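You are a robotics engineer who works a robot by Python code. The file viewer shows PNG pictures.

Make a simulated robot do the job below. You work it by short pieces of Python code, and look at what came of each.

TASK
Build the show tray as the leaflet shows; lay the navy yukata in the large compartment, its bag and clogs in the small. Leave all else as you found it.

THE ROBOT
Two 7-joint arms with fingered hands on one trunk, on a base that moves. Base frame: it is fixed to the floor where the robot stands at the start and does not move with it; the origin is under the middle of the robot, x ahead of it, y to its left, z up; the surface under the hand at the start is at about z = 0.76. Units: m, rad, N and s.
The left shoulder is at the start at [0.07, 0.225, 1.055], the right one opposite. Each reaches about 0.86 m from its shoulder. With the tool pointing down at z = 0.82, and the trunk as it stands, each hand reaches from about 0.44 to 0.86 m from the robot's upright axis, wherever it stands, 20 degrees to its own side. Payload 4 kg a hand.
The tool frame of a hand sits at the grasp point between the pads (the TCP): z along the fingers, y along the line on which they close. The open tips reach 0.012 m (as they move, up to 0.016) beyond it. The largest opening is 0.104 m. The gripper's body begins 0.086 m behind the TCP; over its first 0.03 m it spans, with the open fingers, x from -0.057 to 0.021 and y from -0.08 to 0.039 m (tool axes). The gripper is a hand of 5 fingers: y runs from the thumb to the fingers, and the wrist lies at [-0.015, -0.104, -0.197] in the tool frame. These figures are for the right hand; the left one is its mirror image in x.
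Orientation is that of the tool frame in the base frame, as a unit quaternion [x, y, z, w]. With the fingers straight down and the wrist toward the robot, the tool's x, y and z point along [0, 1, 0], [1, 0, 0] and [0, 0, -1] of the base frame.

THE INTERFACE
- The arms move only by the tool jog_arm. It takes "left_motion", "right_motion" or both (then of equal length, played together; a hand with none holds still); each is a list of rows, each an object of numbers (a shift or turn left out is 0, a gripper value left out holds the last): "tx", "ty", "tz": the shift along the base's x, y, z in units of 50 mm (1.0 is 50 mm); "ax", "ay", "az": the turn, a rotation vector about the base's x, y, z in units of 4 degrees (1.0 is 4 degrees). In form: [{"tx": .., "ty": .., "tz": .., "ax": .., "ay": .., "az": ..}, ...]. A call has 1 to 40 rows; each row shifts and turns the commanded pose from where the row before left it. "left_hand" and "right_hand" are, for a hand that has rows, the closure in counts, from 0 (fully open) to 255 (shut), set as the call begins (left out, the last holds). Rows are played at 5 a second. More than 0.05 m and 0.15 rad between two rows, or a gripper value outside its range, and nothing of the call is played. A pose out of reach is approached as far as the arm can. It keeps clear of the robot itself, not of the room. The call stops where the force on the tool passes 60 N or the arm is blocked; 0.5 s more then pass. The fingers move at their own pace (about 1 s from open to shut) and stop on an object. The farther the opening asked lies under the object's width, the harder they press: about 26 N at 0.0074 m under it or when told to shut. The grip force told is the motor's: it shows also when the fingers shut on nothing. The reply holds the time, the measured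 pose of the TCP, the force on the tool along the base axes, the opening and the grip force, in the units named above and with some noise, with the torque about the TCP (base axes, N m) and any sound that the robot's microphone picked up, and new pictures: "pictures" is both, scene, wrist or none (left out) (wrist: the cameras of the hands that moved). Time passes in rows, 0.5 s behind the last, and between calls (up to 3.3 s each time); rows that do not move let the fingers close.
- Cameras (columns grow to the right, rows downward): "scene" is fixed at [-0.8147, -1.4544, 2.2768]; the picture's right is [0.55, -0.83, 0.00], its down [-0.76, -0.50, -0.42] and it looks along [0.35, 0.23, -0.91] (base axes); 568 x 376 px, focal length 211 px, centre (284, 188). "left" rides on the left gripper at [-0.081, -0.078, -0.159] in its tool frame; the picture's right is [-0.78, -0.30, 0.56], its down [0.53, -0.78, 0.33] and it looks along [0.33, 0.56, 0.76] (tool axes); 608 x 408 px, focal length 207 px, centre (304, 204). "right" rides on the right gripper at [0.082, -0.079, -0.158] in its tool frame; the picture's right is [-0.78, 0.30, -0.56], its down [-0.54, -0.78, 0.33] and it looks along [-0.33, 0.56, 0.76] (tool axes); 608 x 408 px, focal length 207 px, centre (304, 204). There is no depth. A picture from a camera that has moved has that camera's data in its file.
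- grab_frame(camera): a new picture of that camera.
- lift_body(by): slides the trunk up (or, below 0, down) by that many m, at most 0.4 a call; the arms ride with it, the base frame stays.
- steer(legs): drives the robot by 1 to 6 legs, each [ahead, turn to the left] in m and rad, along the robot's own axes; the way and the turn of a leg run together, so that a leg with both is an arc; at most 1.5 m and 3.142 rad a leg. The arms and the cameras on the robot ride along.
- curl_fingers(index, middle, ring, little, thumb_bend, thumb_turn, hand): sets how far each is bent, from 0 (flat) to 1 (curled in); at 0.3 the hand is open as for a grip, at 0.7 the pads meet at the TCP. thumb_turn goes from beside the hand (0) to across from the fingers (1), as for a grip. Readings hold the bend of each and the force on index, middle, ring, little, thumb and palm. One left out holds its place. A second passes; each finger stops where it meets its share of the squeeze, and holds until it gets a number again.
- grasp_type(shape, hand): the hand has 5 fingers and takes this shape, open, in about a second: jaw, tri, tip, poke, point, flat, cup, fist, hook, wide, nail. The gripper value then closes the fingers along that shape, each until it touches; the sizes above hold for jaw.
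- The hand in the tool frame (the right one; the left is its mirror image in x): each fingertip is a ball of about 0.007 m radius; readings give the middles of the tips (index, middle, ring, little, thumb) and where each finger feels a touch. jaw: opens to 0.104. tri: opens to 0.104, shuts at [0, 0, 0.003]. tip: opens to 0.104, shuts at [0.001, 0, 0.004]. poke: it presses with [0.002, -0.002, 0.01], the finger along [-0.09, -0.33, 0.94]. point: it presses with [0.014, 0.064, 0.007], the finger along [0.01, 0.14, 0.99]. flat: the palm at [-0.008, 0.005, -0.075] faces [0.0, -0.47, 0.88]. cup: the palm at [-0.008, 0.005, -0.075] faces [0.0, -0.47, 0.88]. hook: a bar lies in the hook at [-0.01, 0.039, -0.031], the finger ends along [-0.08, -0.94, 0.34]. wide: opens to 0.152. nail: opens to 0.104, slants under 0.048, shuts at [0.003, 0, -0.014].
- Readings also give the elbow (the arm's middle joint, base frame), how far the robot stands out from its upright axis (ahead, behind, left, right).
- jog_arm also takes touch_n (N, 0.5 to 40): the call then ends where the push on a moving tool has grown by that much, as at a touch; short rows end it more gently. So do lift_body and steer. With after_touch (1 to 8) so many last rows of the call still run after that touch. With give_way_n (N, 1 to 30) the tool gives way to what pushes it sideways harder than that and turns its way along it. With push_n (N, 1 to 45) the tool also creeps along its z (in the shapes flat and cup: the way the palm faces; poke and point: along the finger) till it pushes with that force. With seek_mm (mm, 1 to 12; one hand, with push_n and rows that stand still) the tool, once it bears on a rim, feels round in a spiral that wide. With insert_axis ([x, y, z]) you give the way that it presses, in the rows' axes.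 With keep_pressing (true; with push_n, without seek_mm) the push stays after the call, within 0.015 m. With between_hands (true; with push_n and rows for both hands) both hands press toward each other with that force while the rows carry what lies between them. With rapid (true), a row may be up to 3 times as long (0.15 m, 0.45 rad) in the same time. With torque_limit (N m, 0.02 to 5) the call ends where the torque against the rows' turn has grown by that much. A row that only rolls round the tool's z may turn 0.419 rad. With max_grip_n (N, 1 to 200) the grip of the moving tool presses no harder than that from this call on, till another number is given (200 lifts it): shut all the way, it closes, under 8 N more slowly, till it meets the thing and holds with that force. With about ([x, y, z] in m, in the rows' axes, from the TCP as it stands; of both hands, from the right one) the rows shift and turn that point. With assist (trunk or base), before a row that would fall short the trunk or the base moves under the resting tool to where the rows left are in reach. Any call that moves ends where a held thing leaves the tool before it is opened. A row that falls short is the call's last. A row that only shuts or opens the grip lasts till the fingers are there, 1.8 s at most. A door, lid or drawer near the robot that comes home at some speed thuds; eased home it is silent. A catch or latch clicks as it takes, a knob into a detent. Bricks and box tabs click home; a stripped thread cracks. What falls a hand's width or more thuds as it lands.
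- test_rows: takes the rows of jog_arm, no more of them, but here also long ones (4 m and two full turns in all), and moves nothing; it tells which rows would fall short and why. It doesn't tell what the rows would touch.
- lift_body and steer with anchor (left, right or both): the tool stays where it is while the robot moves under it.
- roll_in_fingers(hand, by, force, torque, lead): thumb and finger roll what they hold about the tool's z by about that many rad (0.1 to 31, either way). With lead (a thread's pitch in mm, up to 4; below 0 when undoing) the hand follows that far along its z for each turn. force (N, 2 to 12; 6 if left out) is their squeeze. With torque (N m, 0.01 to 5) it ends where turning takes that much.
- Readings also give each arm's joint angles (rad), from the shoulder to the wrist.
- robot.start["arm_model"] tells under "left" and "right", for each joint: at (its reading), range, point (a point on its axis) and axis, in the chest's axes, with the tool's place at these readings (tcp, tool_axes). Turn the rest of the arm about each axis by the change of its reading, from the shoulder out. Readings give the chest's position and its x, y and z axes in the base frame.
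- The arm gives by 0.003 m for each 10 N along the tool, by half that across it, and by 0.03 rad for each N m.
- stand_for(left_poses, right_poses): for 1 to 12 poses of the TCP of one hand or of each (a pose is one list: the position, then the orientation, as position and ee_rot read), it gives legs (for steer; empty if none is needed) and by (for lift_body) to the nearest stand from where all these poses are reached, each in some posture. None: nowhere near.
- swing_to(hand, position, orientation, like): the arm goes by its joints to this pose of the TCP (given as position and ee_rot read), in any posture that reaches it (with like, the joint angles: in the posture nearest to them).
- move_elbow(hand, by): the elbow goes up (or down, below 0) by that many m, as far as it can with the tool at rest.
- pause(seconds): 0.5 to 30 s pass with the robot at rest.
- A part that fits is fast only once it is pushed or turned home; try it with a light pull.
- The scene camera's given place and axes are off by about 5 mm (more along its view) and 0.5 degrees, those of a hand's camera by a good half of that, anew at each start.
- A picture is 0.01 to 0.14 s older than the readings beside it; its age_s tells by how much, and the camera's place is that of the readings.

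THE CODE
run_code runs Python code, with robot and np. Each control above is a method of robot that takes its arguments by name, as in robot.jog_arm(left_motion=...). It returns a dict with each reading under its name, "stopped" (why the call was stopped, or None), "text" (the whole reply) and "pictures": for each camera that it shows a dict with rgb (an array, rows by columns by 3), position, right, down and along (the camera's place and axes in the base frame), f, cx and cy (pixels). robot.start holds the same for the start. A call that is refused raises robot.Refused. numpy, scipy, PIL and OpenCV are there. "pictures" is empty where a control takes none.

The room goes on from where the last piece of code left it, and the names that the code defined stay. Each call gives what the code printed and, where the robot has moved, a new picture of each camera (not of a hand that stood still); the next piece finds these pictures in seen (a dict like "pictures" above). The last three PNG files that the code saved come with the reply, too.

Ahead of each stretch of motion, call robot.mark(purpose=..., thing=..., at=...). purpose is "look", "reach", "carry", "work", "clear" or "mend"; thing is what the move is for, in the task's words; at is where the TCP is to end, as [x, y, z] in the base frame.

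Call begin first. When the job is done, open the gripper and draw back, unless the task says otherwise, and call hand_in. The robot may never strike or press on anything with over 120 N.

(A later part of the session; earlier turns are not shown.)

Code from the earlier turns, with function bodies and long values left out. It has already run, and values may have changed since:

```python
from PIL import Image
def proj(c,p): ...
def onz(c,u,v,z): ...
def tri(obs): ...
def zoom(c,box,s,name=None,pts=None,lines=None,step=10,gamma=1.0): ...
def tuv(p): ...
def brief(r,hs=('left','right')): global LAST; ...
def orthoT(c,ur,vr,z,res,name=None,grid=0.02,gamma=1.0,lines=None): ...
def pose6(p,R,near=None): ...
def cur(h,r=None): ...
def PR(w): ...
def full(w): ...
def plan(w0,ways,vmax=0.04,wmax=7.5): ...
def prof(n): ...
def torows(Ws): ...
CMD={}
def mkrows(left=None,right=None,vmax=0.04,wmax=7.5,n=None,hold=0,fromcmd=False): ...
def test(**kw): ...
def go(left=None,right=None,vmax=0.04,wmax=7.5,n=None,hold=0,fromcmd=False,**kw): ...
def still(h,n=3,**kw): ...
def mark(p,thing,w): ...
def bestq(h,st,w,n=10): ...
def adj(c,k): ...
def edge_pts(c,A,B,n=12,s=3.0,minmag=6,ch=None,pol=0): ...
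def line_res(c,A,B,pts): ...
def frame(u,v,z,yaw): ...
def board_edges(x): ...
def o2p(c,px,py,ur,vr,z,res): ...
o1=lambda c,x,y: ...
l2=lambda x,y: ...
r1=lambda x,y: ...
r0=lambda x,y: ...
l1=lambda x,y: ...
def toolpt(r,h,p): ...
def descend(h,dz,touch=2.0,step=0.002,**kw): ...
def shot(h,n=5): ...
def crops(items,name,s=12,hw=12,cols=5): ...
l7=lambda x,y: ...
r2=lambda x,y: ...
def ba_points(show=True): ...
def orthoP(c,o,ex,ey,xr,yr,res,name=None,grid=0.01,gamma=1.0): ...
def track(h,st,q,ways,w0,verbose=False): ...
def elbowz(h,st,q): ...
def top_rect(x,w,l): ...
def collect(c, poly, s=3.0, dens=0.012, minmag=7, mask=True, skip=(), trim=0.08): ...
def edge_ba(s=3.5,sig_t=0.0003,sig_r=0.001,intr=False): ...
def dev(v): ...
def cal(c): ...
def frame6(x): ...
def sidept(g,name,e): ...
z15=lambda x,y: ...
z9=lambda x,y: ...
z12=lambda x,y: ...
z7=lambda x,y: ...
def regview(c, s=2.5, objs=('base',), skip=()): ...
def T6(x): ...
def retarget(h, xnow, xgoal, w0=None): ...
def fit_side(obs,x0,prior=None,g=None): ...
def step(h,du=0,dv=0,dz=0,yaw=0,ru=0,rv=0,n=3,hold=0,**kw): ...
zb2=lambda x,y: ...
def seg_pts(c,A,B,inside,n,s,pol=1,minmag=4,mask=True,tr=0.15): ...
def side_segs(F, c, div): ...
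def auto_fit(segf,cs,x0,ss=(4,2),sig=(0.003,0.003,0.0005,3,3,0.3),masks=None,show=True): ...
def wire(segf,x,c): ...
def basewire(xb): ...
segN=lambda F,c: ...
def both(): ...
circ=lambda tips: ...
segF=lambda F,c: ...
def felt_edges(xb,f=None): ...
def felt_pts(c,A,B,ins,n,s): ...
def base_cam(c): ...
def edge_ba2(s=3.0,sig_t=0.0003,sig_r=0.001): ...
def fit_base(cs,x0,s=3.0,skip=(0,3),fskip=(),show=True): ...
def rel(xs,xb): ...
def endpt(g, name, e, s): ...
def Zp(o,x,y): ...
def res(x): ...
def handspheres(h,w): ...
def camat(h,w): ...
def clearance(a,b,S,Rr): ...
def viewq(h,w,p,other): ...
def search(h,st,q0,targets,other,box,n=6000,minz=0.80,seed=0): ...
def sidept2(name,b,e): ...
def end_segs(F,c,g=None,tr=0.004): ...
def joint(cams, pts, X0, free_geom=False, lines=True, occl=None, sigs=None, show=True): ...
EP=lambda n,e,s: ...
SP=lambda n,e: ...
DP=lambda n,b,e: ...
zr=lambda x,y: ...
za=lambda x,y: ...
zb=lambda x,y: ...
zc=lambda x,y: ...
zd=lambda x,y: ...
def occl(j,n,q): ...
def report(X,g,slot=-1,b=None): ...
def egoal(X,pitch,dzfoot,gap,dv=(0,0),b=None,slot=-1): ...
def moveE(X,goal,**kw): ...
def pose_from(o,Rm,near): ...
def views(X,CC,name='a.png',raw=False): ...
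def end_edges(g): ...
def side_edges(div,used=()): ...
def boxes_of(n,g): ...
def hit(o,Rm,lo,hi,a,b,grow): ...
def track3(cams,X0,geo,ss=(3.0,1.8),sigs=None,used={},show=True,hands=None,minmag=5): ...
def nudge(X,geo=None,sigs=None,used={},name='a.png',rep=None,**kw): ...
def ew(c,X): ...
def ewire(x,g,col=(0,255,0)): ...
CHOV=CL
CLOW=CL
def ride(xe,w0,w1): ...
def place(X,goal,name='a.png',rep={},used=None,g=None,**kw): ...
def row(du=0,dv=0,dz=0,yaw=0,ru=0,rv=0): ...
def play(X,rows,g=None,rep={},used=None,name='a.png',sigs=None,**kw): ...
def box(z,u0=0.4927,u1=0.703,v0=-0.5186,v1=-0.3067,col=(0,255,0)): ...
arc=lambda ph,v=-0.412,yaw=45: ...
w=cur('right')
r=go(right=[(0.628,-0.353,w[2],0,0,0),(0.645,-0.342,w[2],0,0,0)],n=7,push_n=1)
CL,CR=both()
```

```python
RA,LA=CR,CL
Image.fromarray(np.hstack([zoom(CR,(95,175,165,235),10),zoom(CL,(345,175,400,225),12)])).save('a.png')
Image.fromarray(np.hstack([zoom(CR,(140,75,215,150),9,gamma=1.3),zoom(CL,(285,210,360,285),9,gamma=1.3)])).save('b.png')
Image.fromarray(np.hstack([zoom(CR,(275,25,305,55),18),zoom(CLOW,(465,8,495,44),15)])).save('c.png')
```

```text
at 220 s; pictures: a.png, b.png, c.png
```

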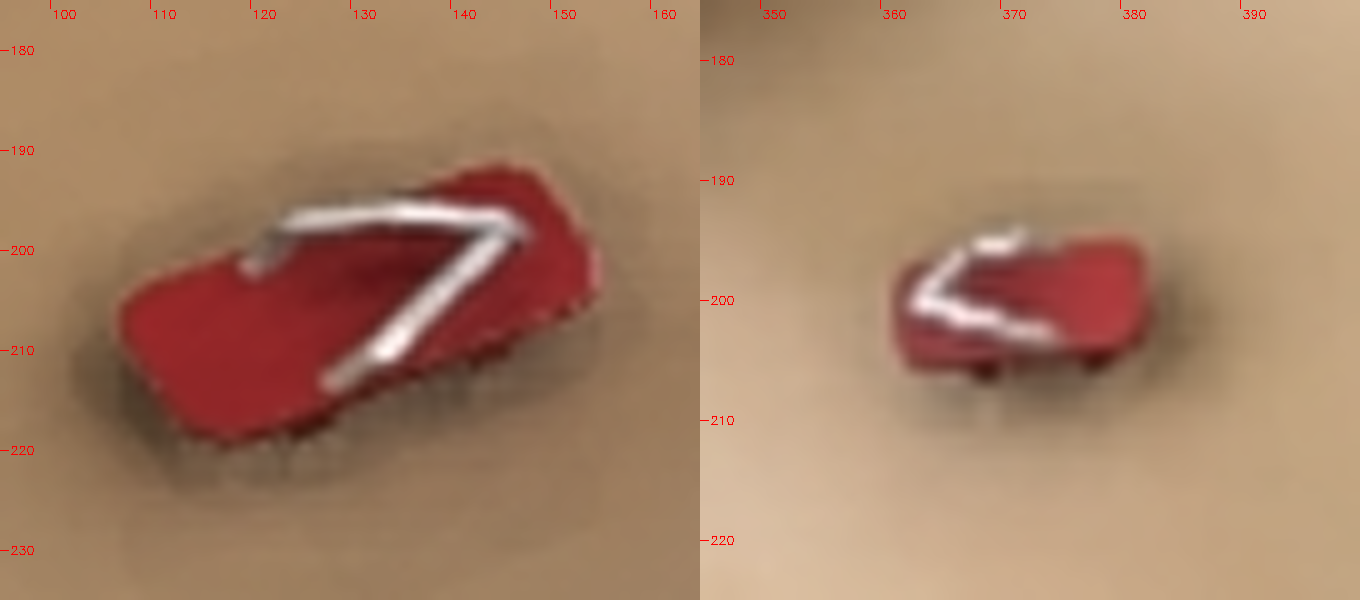

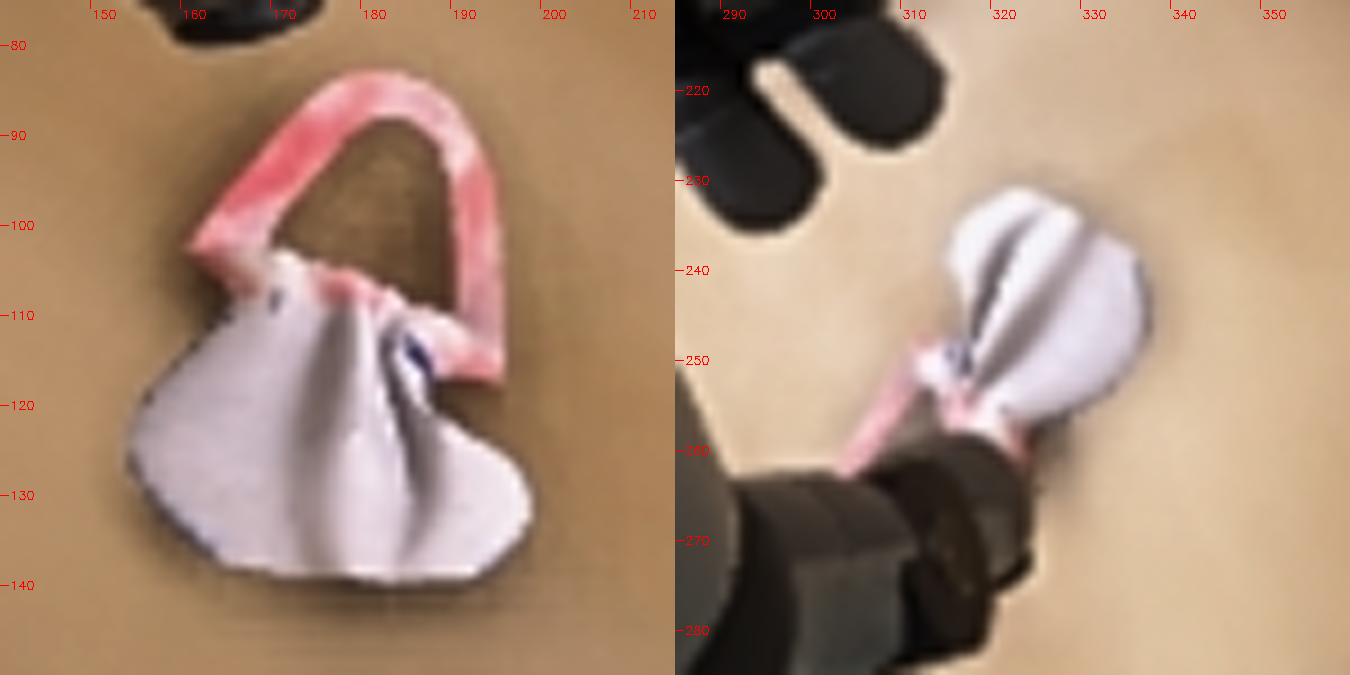

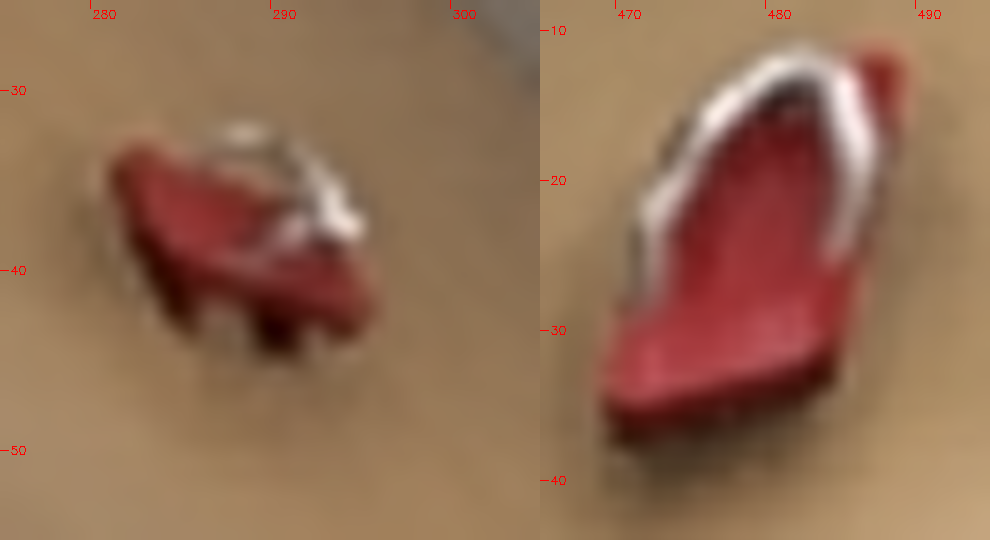

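```python
Q=[]
for a,b in (((106,205),(383,203.5)),((114.5,220.5),(381.5,194.5)),((156.5,204),(360.5,197)),((147,190),(362,205.5))):
    p,e=tri([(RA,*a),(LA,*b)]);Q.append(tuv(p));print(tuv(p).round(4),e)
Q=np.array(Q);c1=Q.mean(0);d=(Q[2]+Q[3]-Q[0]-Q[1])/2;print('centre',c1,'len',np.linalg.norm(d),'dir',np.degrees(np.arctan2(d[1],d[0])),'w',np.linalg.norm(Q[0]-Q[1]),np.linalg.norm(Q[2]-Q[3]))
for nm,a,b in (('toe strap',(146,197.3),(364,200)),('bag ridge',(184.5,114),(316.3,249.3)),('bag bottom',(180,139),(330,234))):
    p,e=tri([(RA,*a),(LA,*b)]);print(nm,tuv(p).round(4),e)
for nm,a,b in (('clog2 heel L',(281.5,33.5),(469.5,34)),('clog2 heel R',(284.5,39),(484.5,31.5)),('clog2 toe R',(295.5,42),(489,11.5))):
    p,e=tri([(RA,*a),(CLOW,*b)]);print(nm,tuv(p).round(4),e)
im=np.hstack([orthoT(RA,(0.58,0.73),(-0.25,-0.14),0.766,0.0002),orthoT(LA,(0.58,0.73),(-0.25,-0.14),0.766,0.0002)]);Image.fromarray(im).save('a.png')
im=np.hstack([orthoT(c,(0.91,0.98),(-0.25,-0.18),0.767,0.00015,grid=0.01) for c in (RA,CLOW,CHOV)]);Image.fromarray(im).save('b.png')
```

```text
[ 0.6017 -0.2097  0.7662] [array([-1.9,  1.3]), array([-1.1,  0.3])]
[ 0.5965 -0.2198  0.767 ] [array([-0.1,  0.1]), array([-0.1,  0. ])]
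[ 0.6185 -0.2317  0.7672] [array([ 0.1, -0.1]), array([ 0.1, -0. ])]
[ 0.623  -0.2209  0.7673] [array([-1.2,  0.9]), array([-0.8,  0.2])]
centre [ 0.6099 -0.2205  0.7669] len 0.024487067036866057 dir -28.029798842564514 w 0.011378390506814265 0.011650620964629882
toe strap [ 0.6173 -0.2243  0.7701] [array([-1.1,  0.8]), array([-0.7,  0.2])]
bag ridge [ 0.6993 -0.2007  0.7678] [array([-0.,  0.]), array([-0.,  0.])]
bag bottom [ 0.676  -0.2113  0.7646] [array([-0.9,  0.6]), array([-0.7,  0. ])]
clog2 heel L [ 0.9378 -0.2035  0.7656] [array([ 0.2, -0.1]), array([-0.1,  0.5])]
clog2 heel R [ 0.93   -0.2116  0.7657] [array([-0.3,  0.2]), array([ 0.2, -0.7])]
clog2 toe R [ 0.9465 -0.2256  0.767 ] [array([-0.2,  0.1]), array([ 0.1, -0.5])]
at 220 s; pictures: a.png, b.png
```

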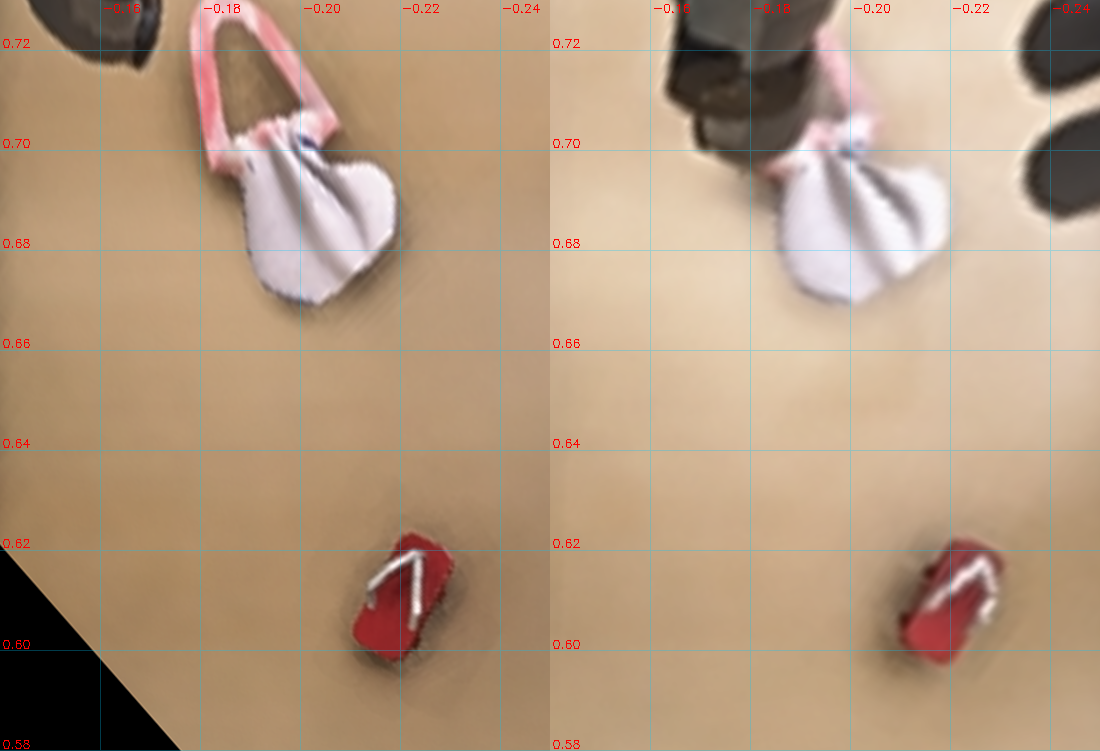

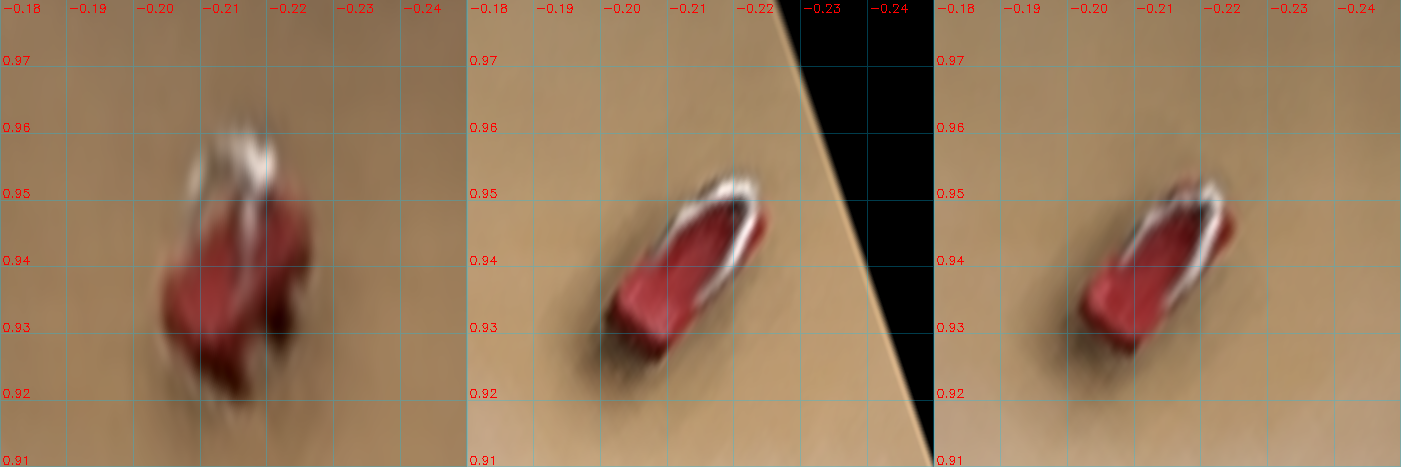

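```python
w=cur('right')
rw=[(w[0]-0.002,w[1]-0.004,0.815,0,0,0),(0.60,-0.46,0.87,5,0,0),(0.50,-0.78,0.885,15,0,0),(0.47,-0.86,0.885,20,0,0)]
lw=[(0.680,-0.19,0.83,-60,0,0),(0.686,-0.2025,0.797,-25,0,0)]
def minclear(lw,rw,**kw):
    rows,paths=mkrows(left=lw,right=rw,**kw);out=[]
    for a,b in zip(paths['left'],paths['right']):
        HL=handspheres('left',a);HR=handspheres('right',b);out.append((np.linalg.norm(HR[0][:,None]-HL[0][None],axis=2)-HR[1][:,None]-HL[1][None]).min())
    return np.round(out,3)
print(minclear(lw,rw));test(left=lw,right=rw)
test(left=lw+[(0.686,-0.2025,0.772,-25,0,0),(0.68,-0.25,0.87,-25,0,0),(0.645,-0.56,0.86,-25,0,0),(0.64,-0.5615,0.784,-25,0,0),(0.56,-0.5615,0.784,-10,0,0),(0.52,-0.5615,0.784,-10,0,0)])
```

```text
[0.079 0.082 0.094 0.125 0.157 0.19  0.22  0.251 0.281 0.311 0.341 0.372 0.403 0.434 0.466 0.499 0.533 0.554 0.561]
18 rows: every row is in reach
left fingertips at the last pose, as now bent (base frame): [[0.643, -0.36, 0.792], [0.653, -0.345, 0.791], [0.64, -0.315, 0.851], [0.645, -0.305, 0.858], [0.612, -0.326, 0.793]]
right fingertips at the last pose, as now bent (base frame): [[0.281, -0.934, 0.881], [0.281, -0.946, 0.93], [0.28, -0.963, 0.939], [0.281, -0.976, 0.944], [0.28, -0.931, 0.924]]
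28 rows: left hand would fall short: row 23 (row 23: the arm would meet the other arm; short by 0.018 m and 0.0 rad; the last pose is in reach with the trunk moved by -0.1 m; with assist the robot looks for a place from which the rows are in reach)
left fingertips at the last pose, as now bent (base frame): [[0.412, -0.673, 0.779], [0.418, -0.656, 0.778], [0.398, -0.631, 0.838], [0.4, -0.62, 0.845], [0.373, -0.649, 0.78]]
at 220 s; pictures: scene
```

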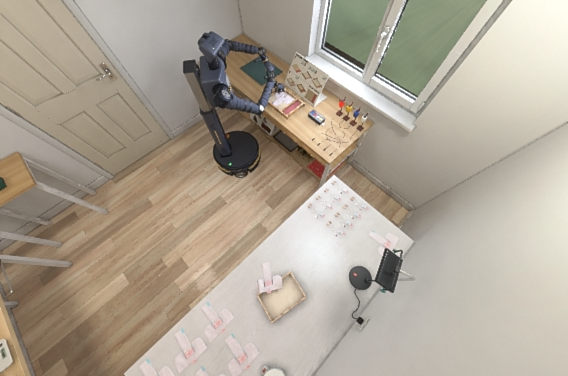

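```python
mark('reach','bag',(0.686,-0.2025,0.773))
r=go(left=lw,right=rw,vmax=0.045,left_hand=213)
CL,CR=both()
print(LAST['left_fingertips'])
w=cur('left');p,R_=PR(w);tips=[tuv(p+R_@np.array(t)) for t in LAST['left_fingertips']];print(np.round(tips,4))
orthoT(CL,(0.63,0.75),(-0.26,-0.14),0.764,0.00015,'a.png',grid=0.01)
test(left=[(0.686,-0.2025,0.772,-25,0,0),(0.68,-0.25,0.87,-25,0,0),(0.645,-0.56,0.86,-25,0,0),(0.64,-0.5615,0.784,-25,0,0),(0.56,-0.5615,0.784,-10,0,0),(0.52,-0.5615,0.784,-10,0,0)])
```

```text
t 224.1 stopped: None
  left uvz [ 0.687  -0.203   0.7975] yaw -25.0 zax [ 0.003  0.002 -1.   ] F [0.4 0.3 0.5] M [ 0.    0.   -0.02] gap 0.0182 grip 0.1 ff [0.1, 0.0, 0.0, 0.0, 0.1, 0.0]
  right uvz [ 0.4684 -0.8594  0.8833] yaw 20.2 zax [-0.005  0.003 -1.   ] F [0.2 0.2 0.1] M [0.01 0.01 0.02] gap 0.0 grip 0.1 ff [0.1, 0.0, 0.1, 0.1, 0.0, 0.0]
  > left joints allow a turn about the tool's z of: [3.665, -2.094]
  > right joints allow a turn about the tool's z of: [2.793, -0.175]
[[-0.0079, 0.0161, 0.0041], [0.0088, 0.0165, 0.0045], [0.0252, -0.0068, -0.0545], [0.0364, -0.0075, -0.0614], [0.0004, -0.017, 0.0023]]
[[ 0.6983 -0.2169  0.7934]
 [ 0.7057 -0.202   0.7931]
 [ 0.6913 -0.1774  0.8521]
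 [ 0.6954 -0.167   0.859 ]
 [ 0.6718 -0.1955  0.7952]]
19 rows: every row is in reach
left fingertips at the last pose, as now bent (base frame): [[0.406, -0.669, 0.779], [0.412, -0.653, 0.778], [0.397, -0.63, 0.837], [0.4, -0.619, 0.844], [0.378, -0.649, 0.78]]
at 224 s; pictures: scene, right, left, a.png
```

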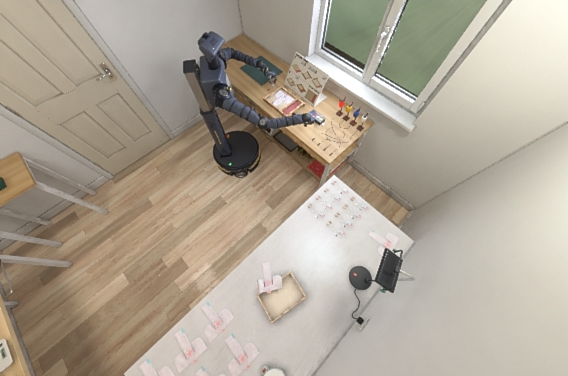

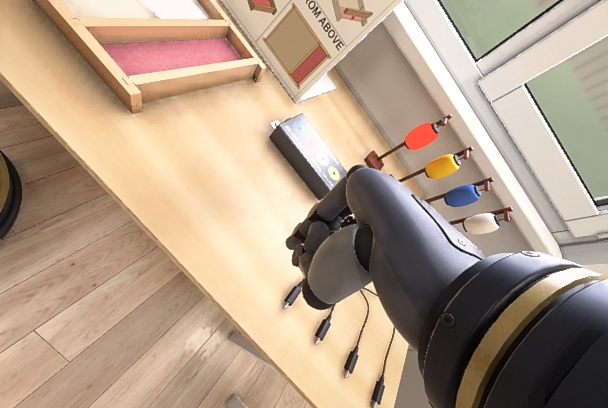

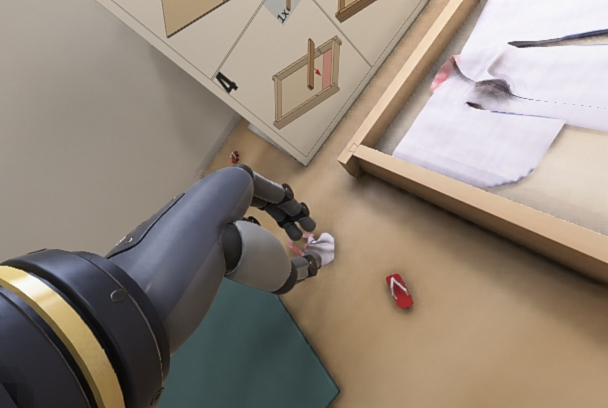

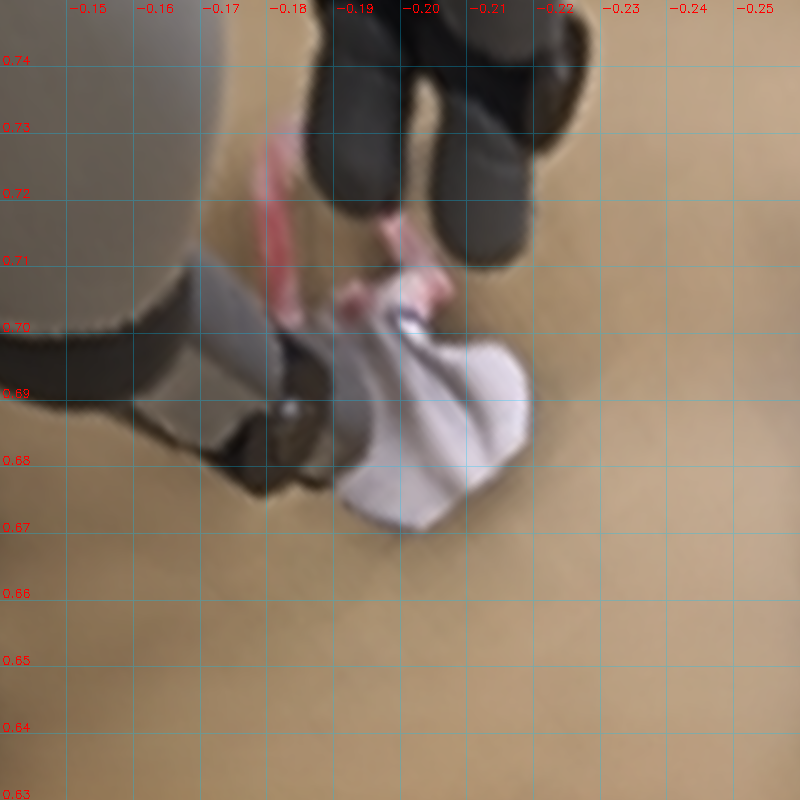

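```python
rows=[row(du=-0.0005,dz=-0.008),row(dz=-0.007),row(dz=-0.005),row(dz=-0.003),row(dz=-0.002),row(dz=-0.002),row(dz=-0.002)]
r=robot.jog_arm(left_motion=rows,touch_n=1.5);brief(r,['left']);CMD.pop('left',None)
r=still('left',5,left_hand=255,push_n=2,max_grip_n=10)
CL=cal(shot('left',3));zoom(CL,(240,180,380,320),6,'a.png');
```

```text
t 226.2 stopped: stopped in row 7 (left hand): the force on the tool changed by as much as was asked; the commanded pose now lies on the row's line, as far along as the tool got
  left uvz [ 0.687  -0.2041  0.7735] yaw -25.1 zax [ 0.003 -0.    -1.   ] F [-0.5 -0.5  0.9] M [ 0.01 -0.01 -0.03] gap 0.0182 grip 0.1 ff [0.0, 0.0, 0.0, 0.1, 0.0, 0.2]
  > left joints allow a turn about the tool's z of: [3.665, -1.222]
  > stopped in row 7 (left hand): the force on the tool changed by as much as was asked; the commanded pose now lies on the row's line, as far along as the tool got
t 227.7 stopped: None
  left uvz [ 0.6865 -0.2037  0.7732] yaw -25.1 zax [ 0.002  0.001 -1.   ] F [-0.6  0.2  1.3] M [0.03 0.01 0.04] gap 0.0001 grip 9.9 ff [0.1, 0.0, 0.0, 0.0, 0.1, 0.0]
  > left joints allow a turn about the tool's z of: [3.665, -1.222]
at 228 s; pictures: scene, left, a.png
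```

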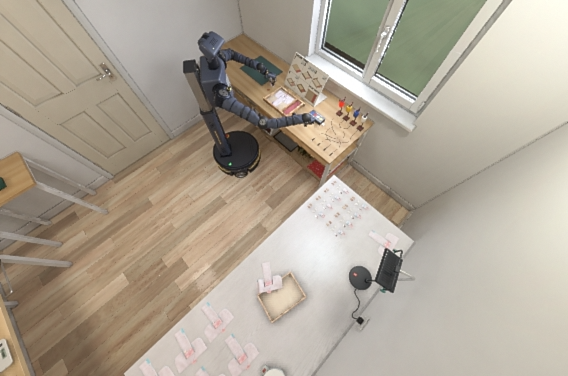

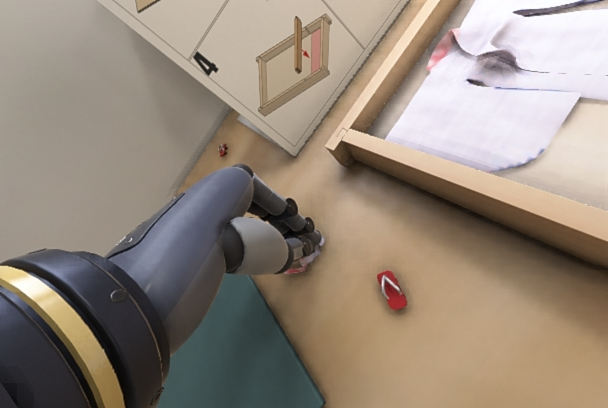

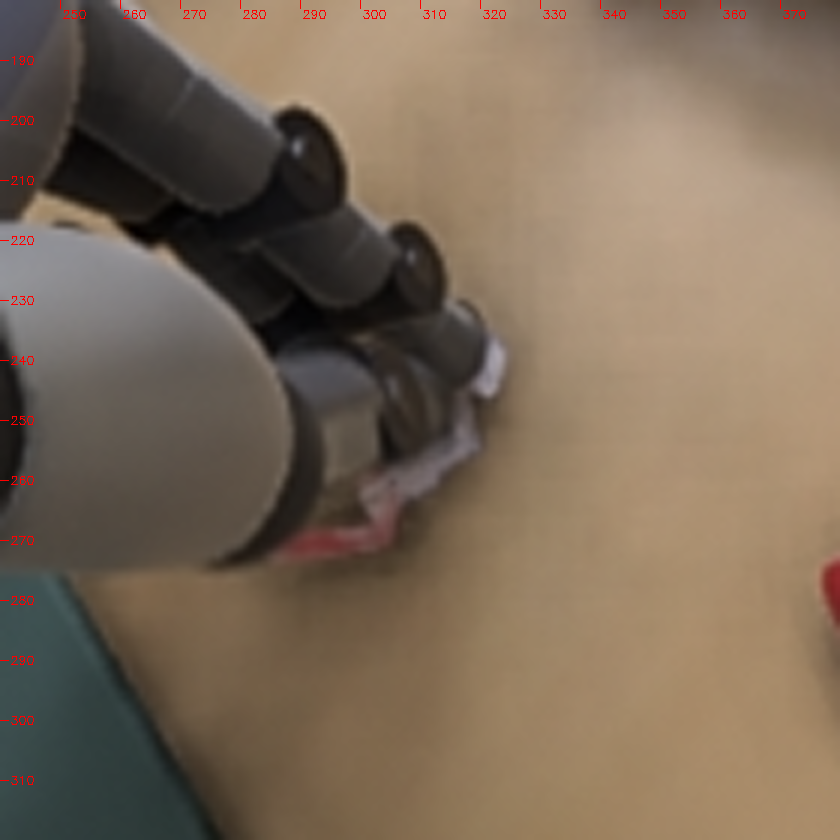

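```python
mark('carry','bag',(0.645,-0.5635,0.786))
r=go(left=[(0.686,-0.204,0.80,-25,0,0),(0.68,-0.225,0.848,-25,0,0)],vmax=0.025)
CL=cal(shot('left',3));zoom(CL,(240,180,400,340),6,'a.png')
w=cur('left');
for z in (w[2]-0.012,):
    orthoT(CL,(0.63,0.73),(-0.275,-0.175),z,0.00013,'b.png',grid=0.01)
```

```text
t 229.6 stopped: None
  left uvz [ 0.6791 -0.2236  0.8472] yaw -25.1 zax [ 0.003 -0.    -1.   ] F [-0.5  0.1 -0.2] M [-0.02  0.02  0.02] gap 0.0001 grip 10.5 ff [0.1, 0.0, 0.1, 0.1, 0.0, 0.0]
  > left joints allow a turn about the tool's z of: [3.665, -2.094]
at 230 s; pictures: scene, left, a.png, b.png
```

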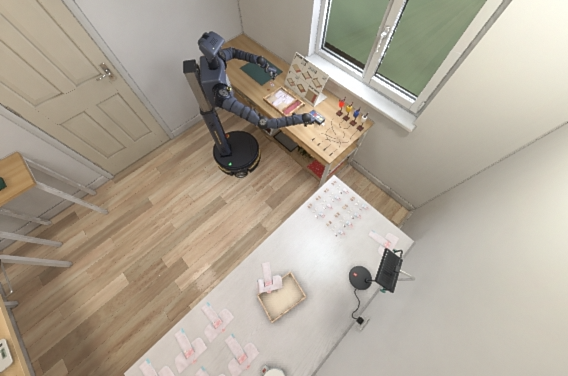

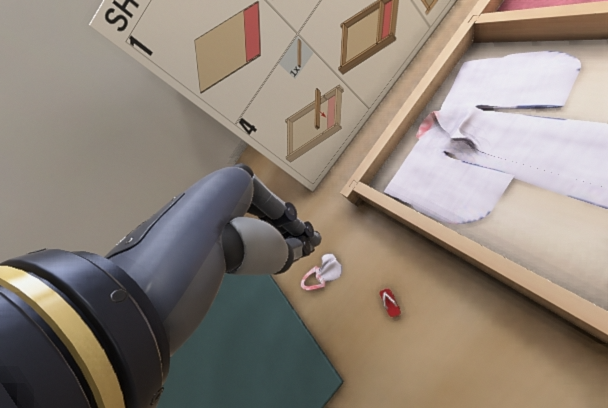

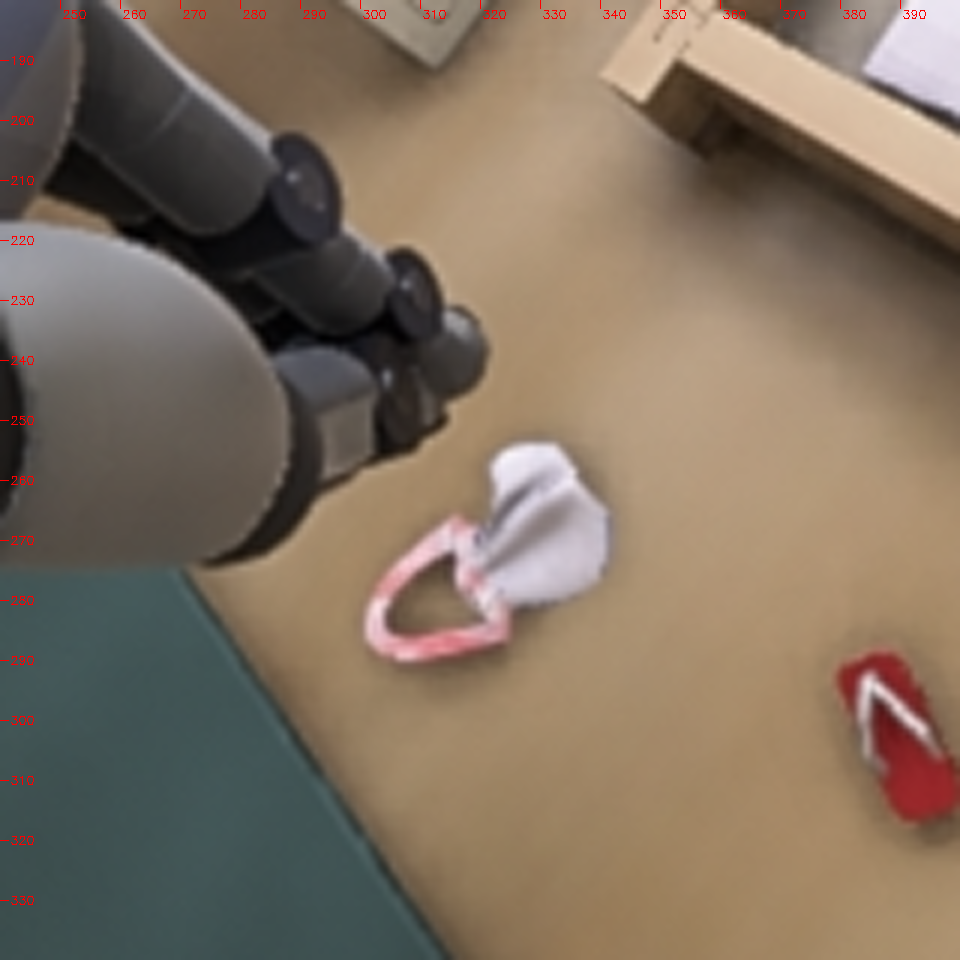

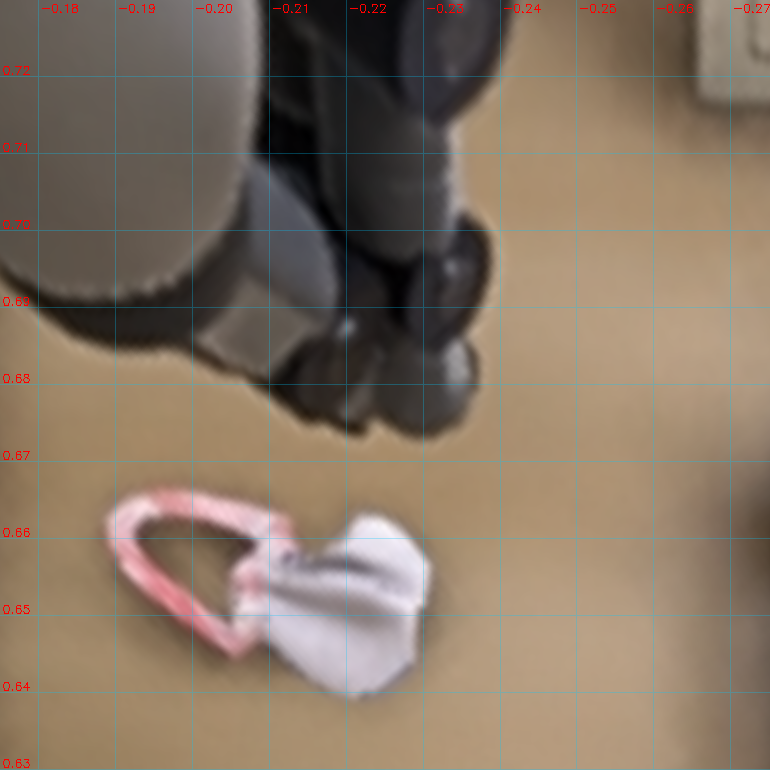

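```python
for q in ((330,267),(327,254),(336,279),(320,275),(303,286),(337,261)): print(q,tuv(onz(CL,*q,0.764)).round(4))
orthoT(CL,(0.64,0.74),(-0.24,-0.14),0.764,0.00013,'b.png',grid=0.01);
```

```text
(330, 267) [ 0.6837 -0.2028  0.764 ]
(327, 254) [ 0.6974 -0.2121  0.764 ]
(336, 279) [ 0.6687 -0.1976  0.764 ]
(320, 275) [ 0.6881 -0.1865  0.764 ]
(303, 286) [ 0.698  -0.1598  0.764 ]
(337, 261) [ 0.6811 -0.2144  0.764 ]
at 230 s; pictures: b.png
```

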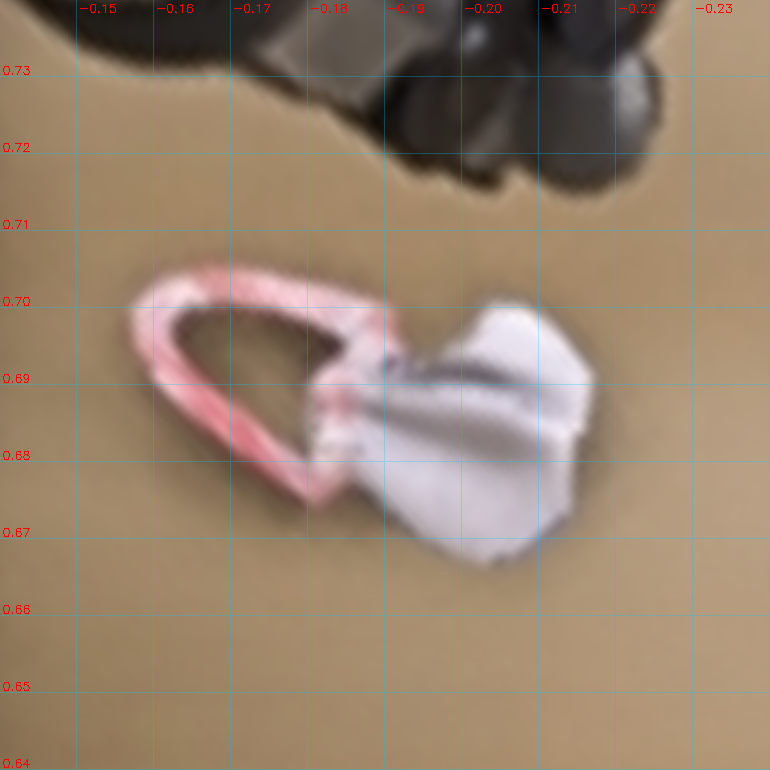

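```python
mark('mend','bag',(0.6845,-0.2025,0.772))
r=robot.grasp_type(shape='tip',hand='left');brief(r,['left'])
r=go(left=[(0.683,-0.207,0.82,-16,-1,0),(0.6845,-0.2025,0.786,-13,-2,0)],vmax=0.018,left_hand=224)
w=cur('left');p,R_=PR(w);print(LAST['left_fingertips']);print(np.round([tuv(p+R_@np.array(t)) for t in LAST['left_fingertips']],4))
CL=cal(shot('left',3));orthoT(CL,(0.64,0.74),(-0.24,-0.14),0.764,0.00013,'b.png',grid=0.01);
```

```text
t 230.6 stopped: None
  left uvz [ 0.6791 -0.2234  0.8469] yaw -25.1 zax [ 0.002  0.001 -1.   ] F [-0.5 -0.2  0.6] M [ 0.03 -0.03  0.  ] gap 0.0943 grip 0.1 ff [0.0, 0.0, 0.0, 0.1, 0.0, 0.1]
t 232.3 stopped: None
  left uvz [ 0.6851 -0.203   0.7865] yaw -13.0 zax [ 0.03  -0.016 -0.999] F [-0.9  0.   0.4] M [-0.02  0.01  0.  ] gap 0.0151 grip 2.2 ff [0.1, 0.1, 0.0, 0.0, 0.0, 0.1]
  > left joints allow a turn about the tool's z of: [3.84, -1.047]
[[-0.0004, 0.0126, 0.0044], [0.0088, -0.0032, -0.0477], [0.0246, -0.0071, -0.056], [0.0364, -0.0085, -0.0616], [-0.0003, -0.0141, 0.003]]
[[ 0.6974 -0.2063  0.7825]
 [ 0.6826 -0.1929  0.834 ]
 [ 0.6821 -0.1765  0.842 ]
 [ 0.6832 -0.1646  0.8475]
 [ 0.6714 -0.2002  0.783 ]]
at 232 s; pictures: scene, left, b.png
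```

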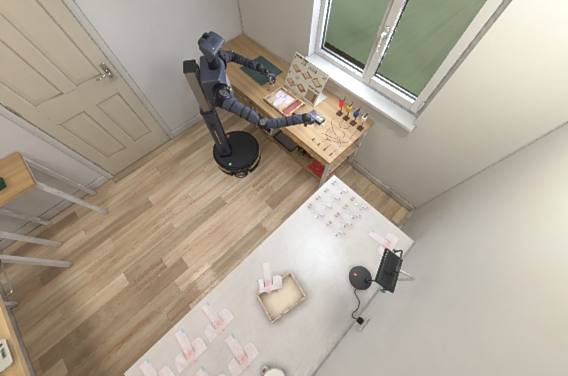

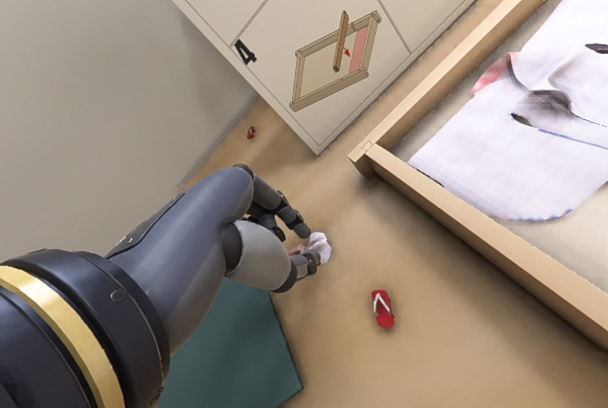

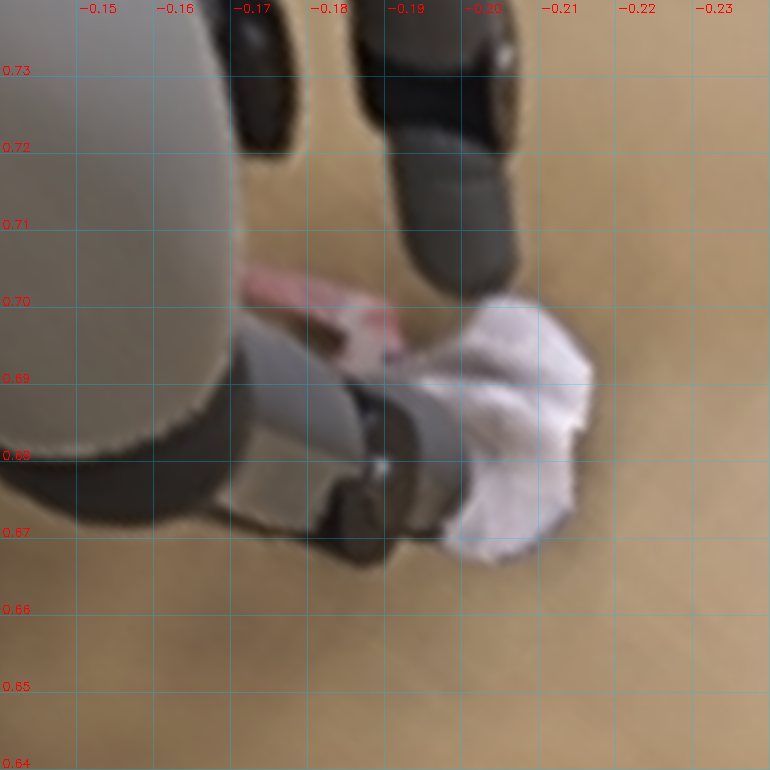

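```python
rows=[row(du=-0.0005,dz=-0.006),row(dz=-0.004),row(dz=-0.003),row(dz=-0.002),row(dz=-0.002),row(dz=-0.002)]
r=robot.jog_arm(left_motion=rows,touch_n=2.5);brief(r,['left']);CMD.pop('left',None)
r=still('left',5,left_hand=255,push_n=3,max_grip_n=15);print(LAST['left_fingertips'])
CL=cal(shot('left',3));zoom(CL,(260,200,360,300),9,'a.png');
```

```text
t 233.9 stopped: stopped in row 5 (left hand): the force on the tool changed by as much as was asked; the commanded pose now lies on the row's line, as far along as the tool got
  left uvz [ 0.6841 -0.2029  0.7734] yaw -13.0 zax [ 0.03  -0.016 -0.999] F [-0.6  0.4  0. ] M [-0.02  0.03 -0.01] gap 0.0107 grip 0.2 ff [0.0, 0.0, 0.0, 0.1, 0.2, 0.0]
  > left joints allow a turn about the tool's z of: [3.84, -1.047]
  > stopped in row 5 (left hand): the force on the tool changed by as much as was asked; the commanded pose now lies on the row's line, as far along as the tool got
t 235.8 stopped: None
  left uvz [ 0.6839 -0.2033  0.7717] yaw -13.0 zax [ 0.03  -0.016 -0.999] F [-0.4 -0.3  0.7] M [ 0.    0.   -0.02] gap 0.0002 grip 14.9 ff [0.0, 0.1, 0.0, 0.0, 0.0, 0.0]
  > left joints allow a turn about the tool's z of: [3.84, -1.047]
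[[-0.0032, -0.0059, 0.0013], [0.0087, -0.0025, -0.0542], [0.0252, -0.0065, -0.0648], [0.036, -0.0071, -0.0688], [0.0079, 0.002, 0.0011]]
at 236 s; pictures: scene, left, a.png
```

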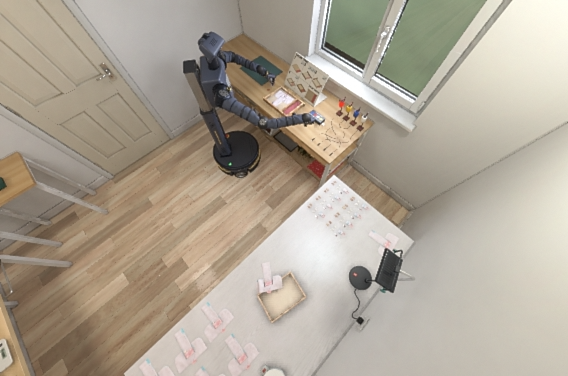

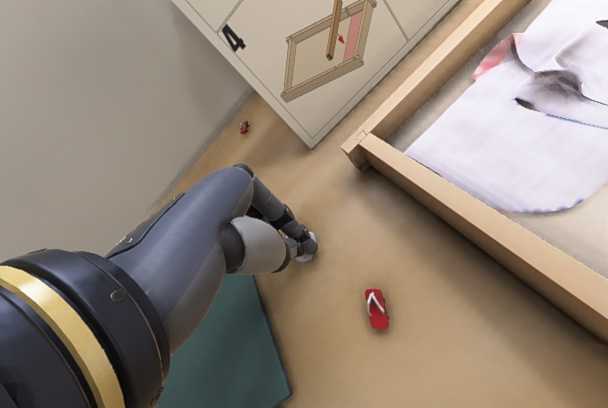

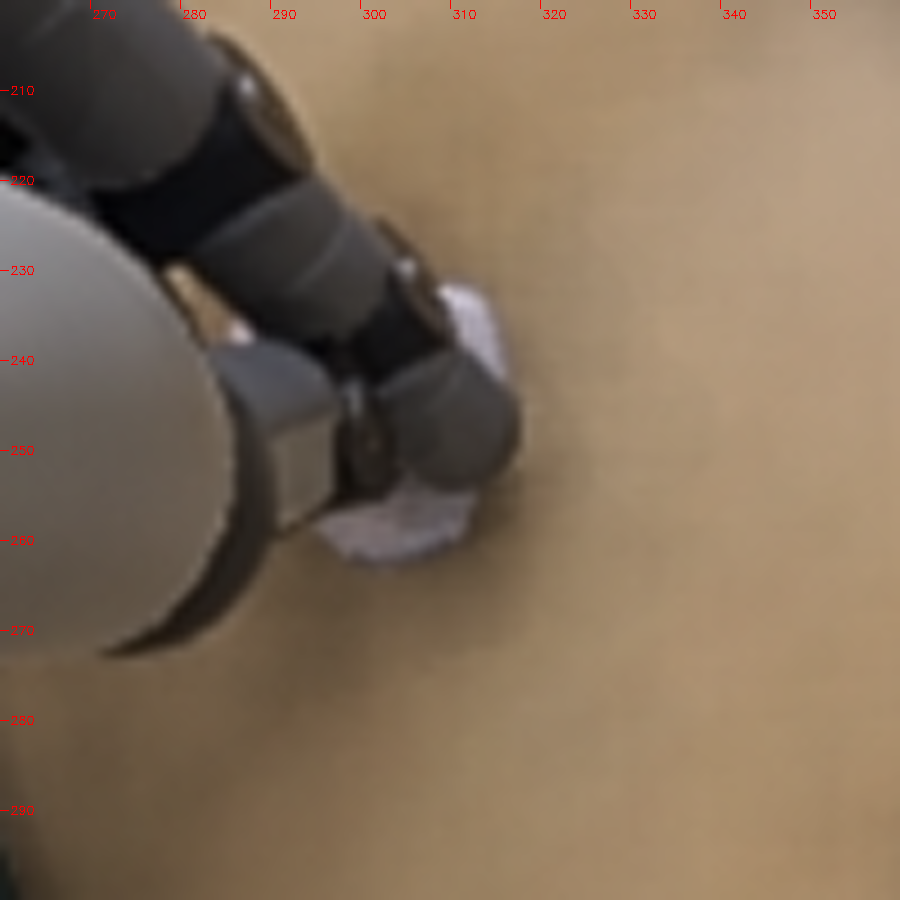

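```python
mark('carry','bag',(0.635,-0.5635,0.79))
r=step('left',dz=0.025,n=4)
CL=cal(shot('left',3));zoom(CL,(260,200,360,300),9,'a.png');print(LAST['left_fingertips'])
```

```text
t 237.2 stopped: None
  left uvz [ 0.6843 -0.2018  0.7955] yaw -13.0 zax [ 0.03  -0.016 -0.999] F [ 0.   0.3 -0.8] M [-0.    0.01  0.  ] gap 0.0002 grip 14.8 ff [0.1, 0.0, 0.0, 0.0, 0.1, 0.0]
  > left joints allow a turn about the tool's z of: [3.84, -1.92]
[[-0.0031, -0.0046, 0.0005], [0.0089, -0.0044, -0.0511], [0.0249, -0.0071, -0.0593], [0.0362, -0.0072, -0.0664], [0.0068, 0.0005, 0.0008]]
at 237 s; pictures: scene, left, a.png
```

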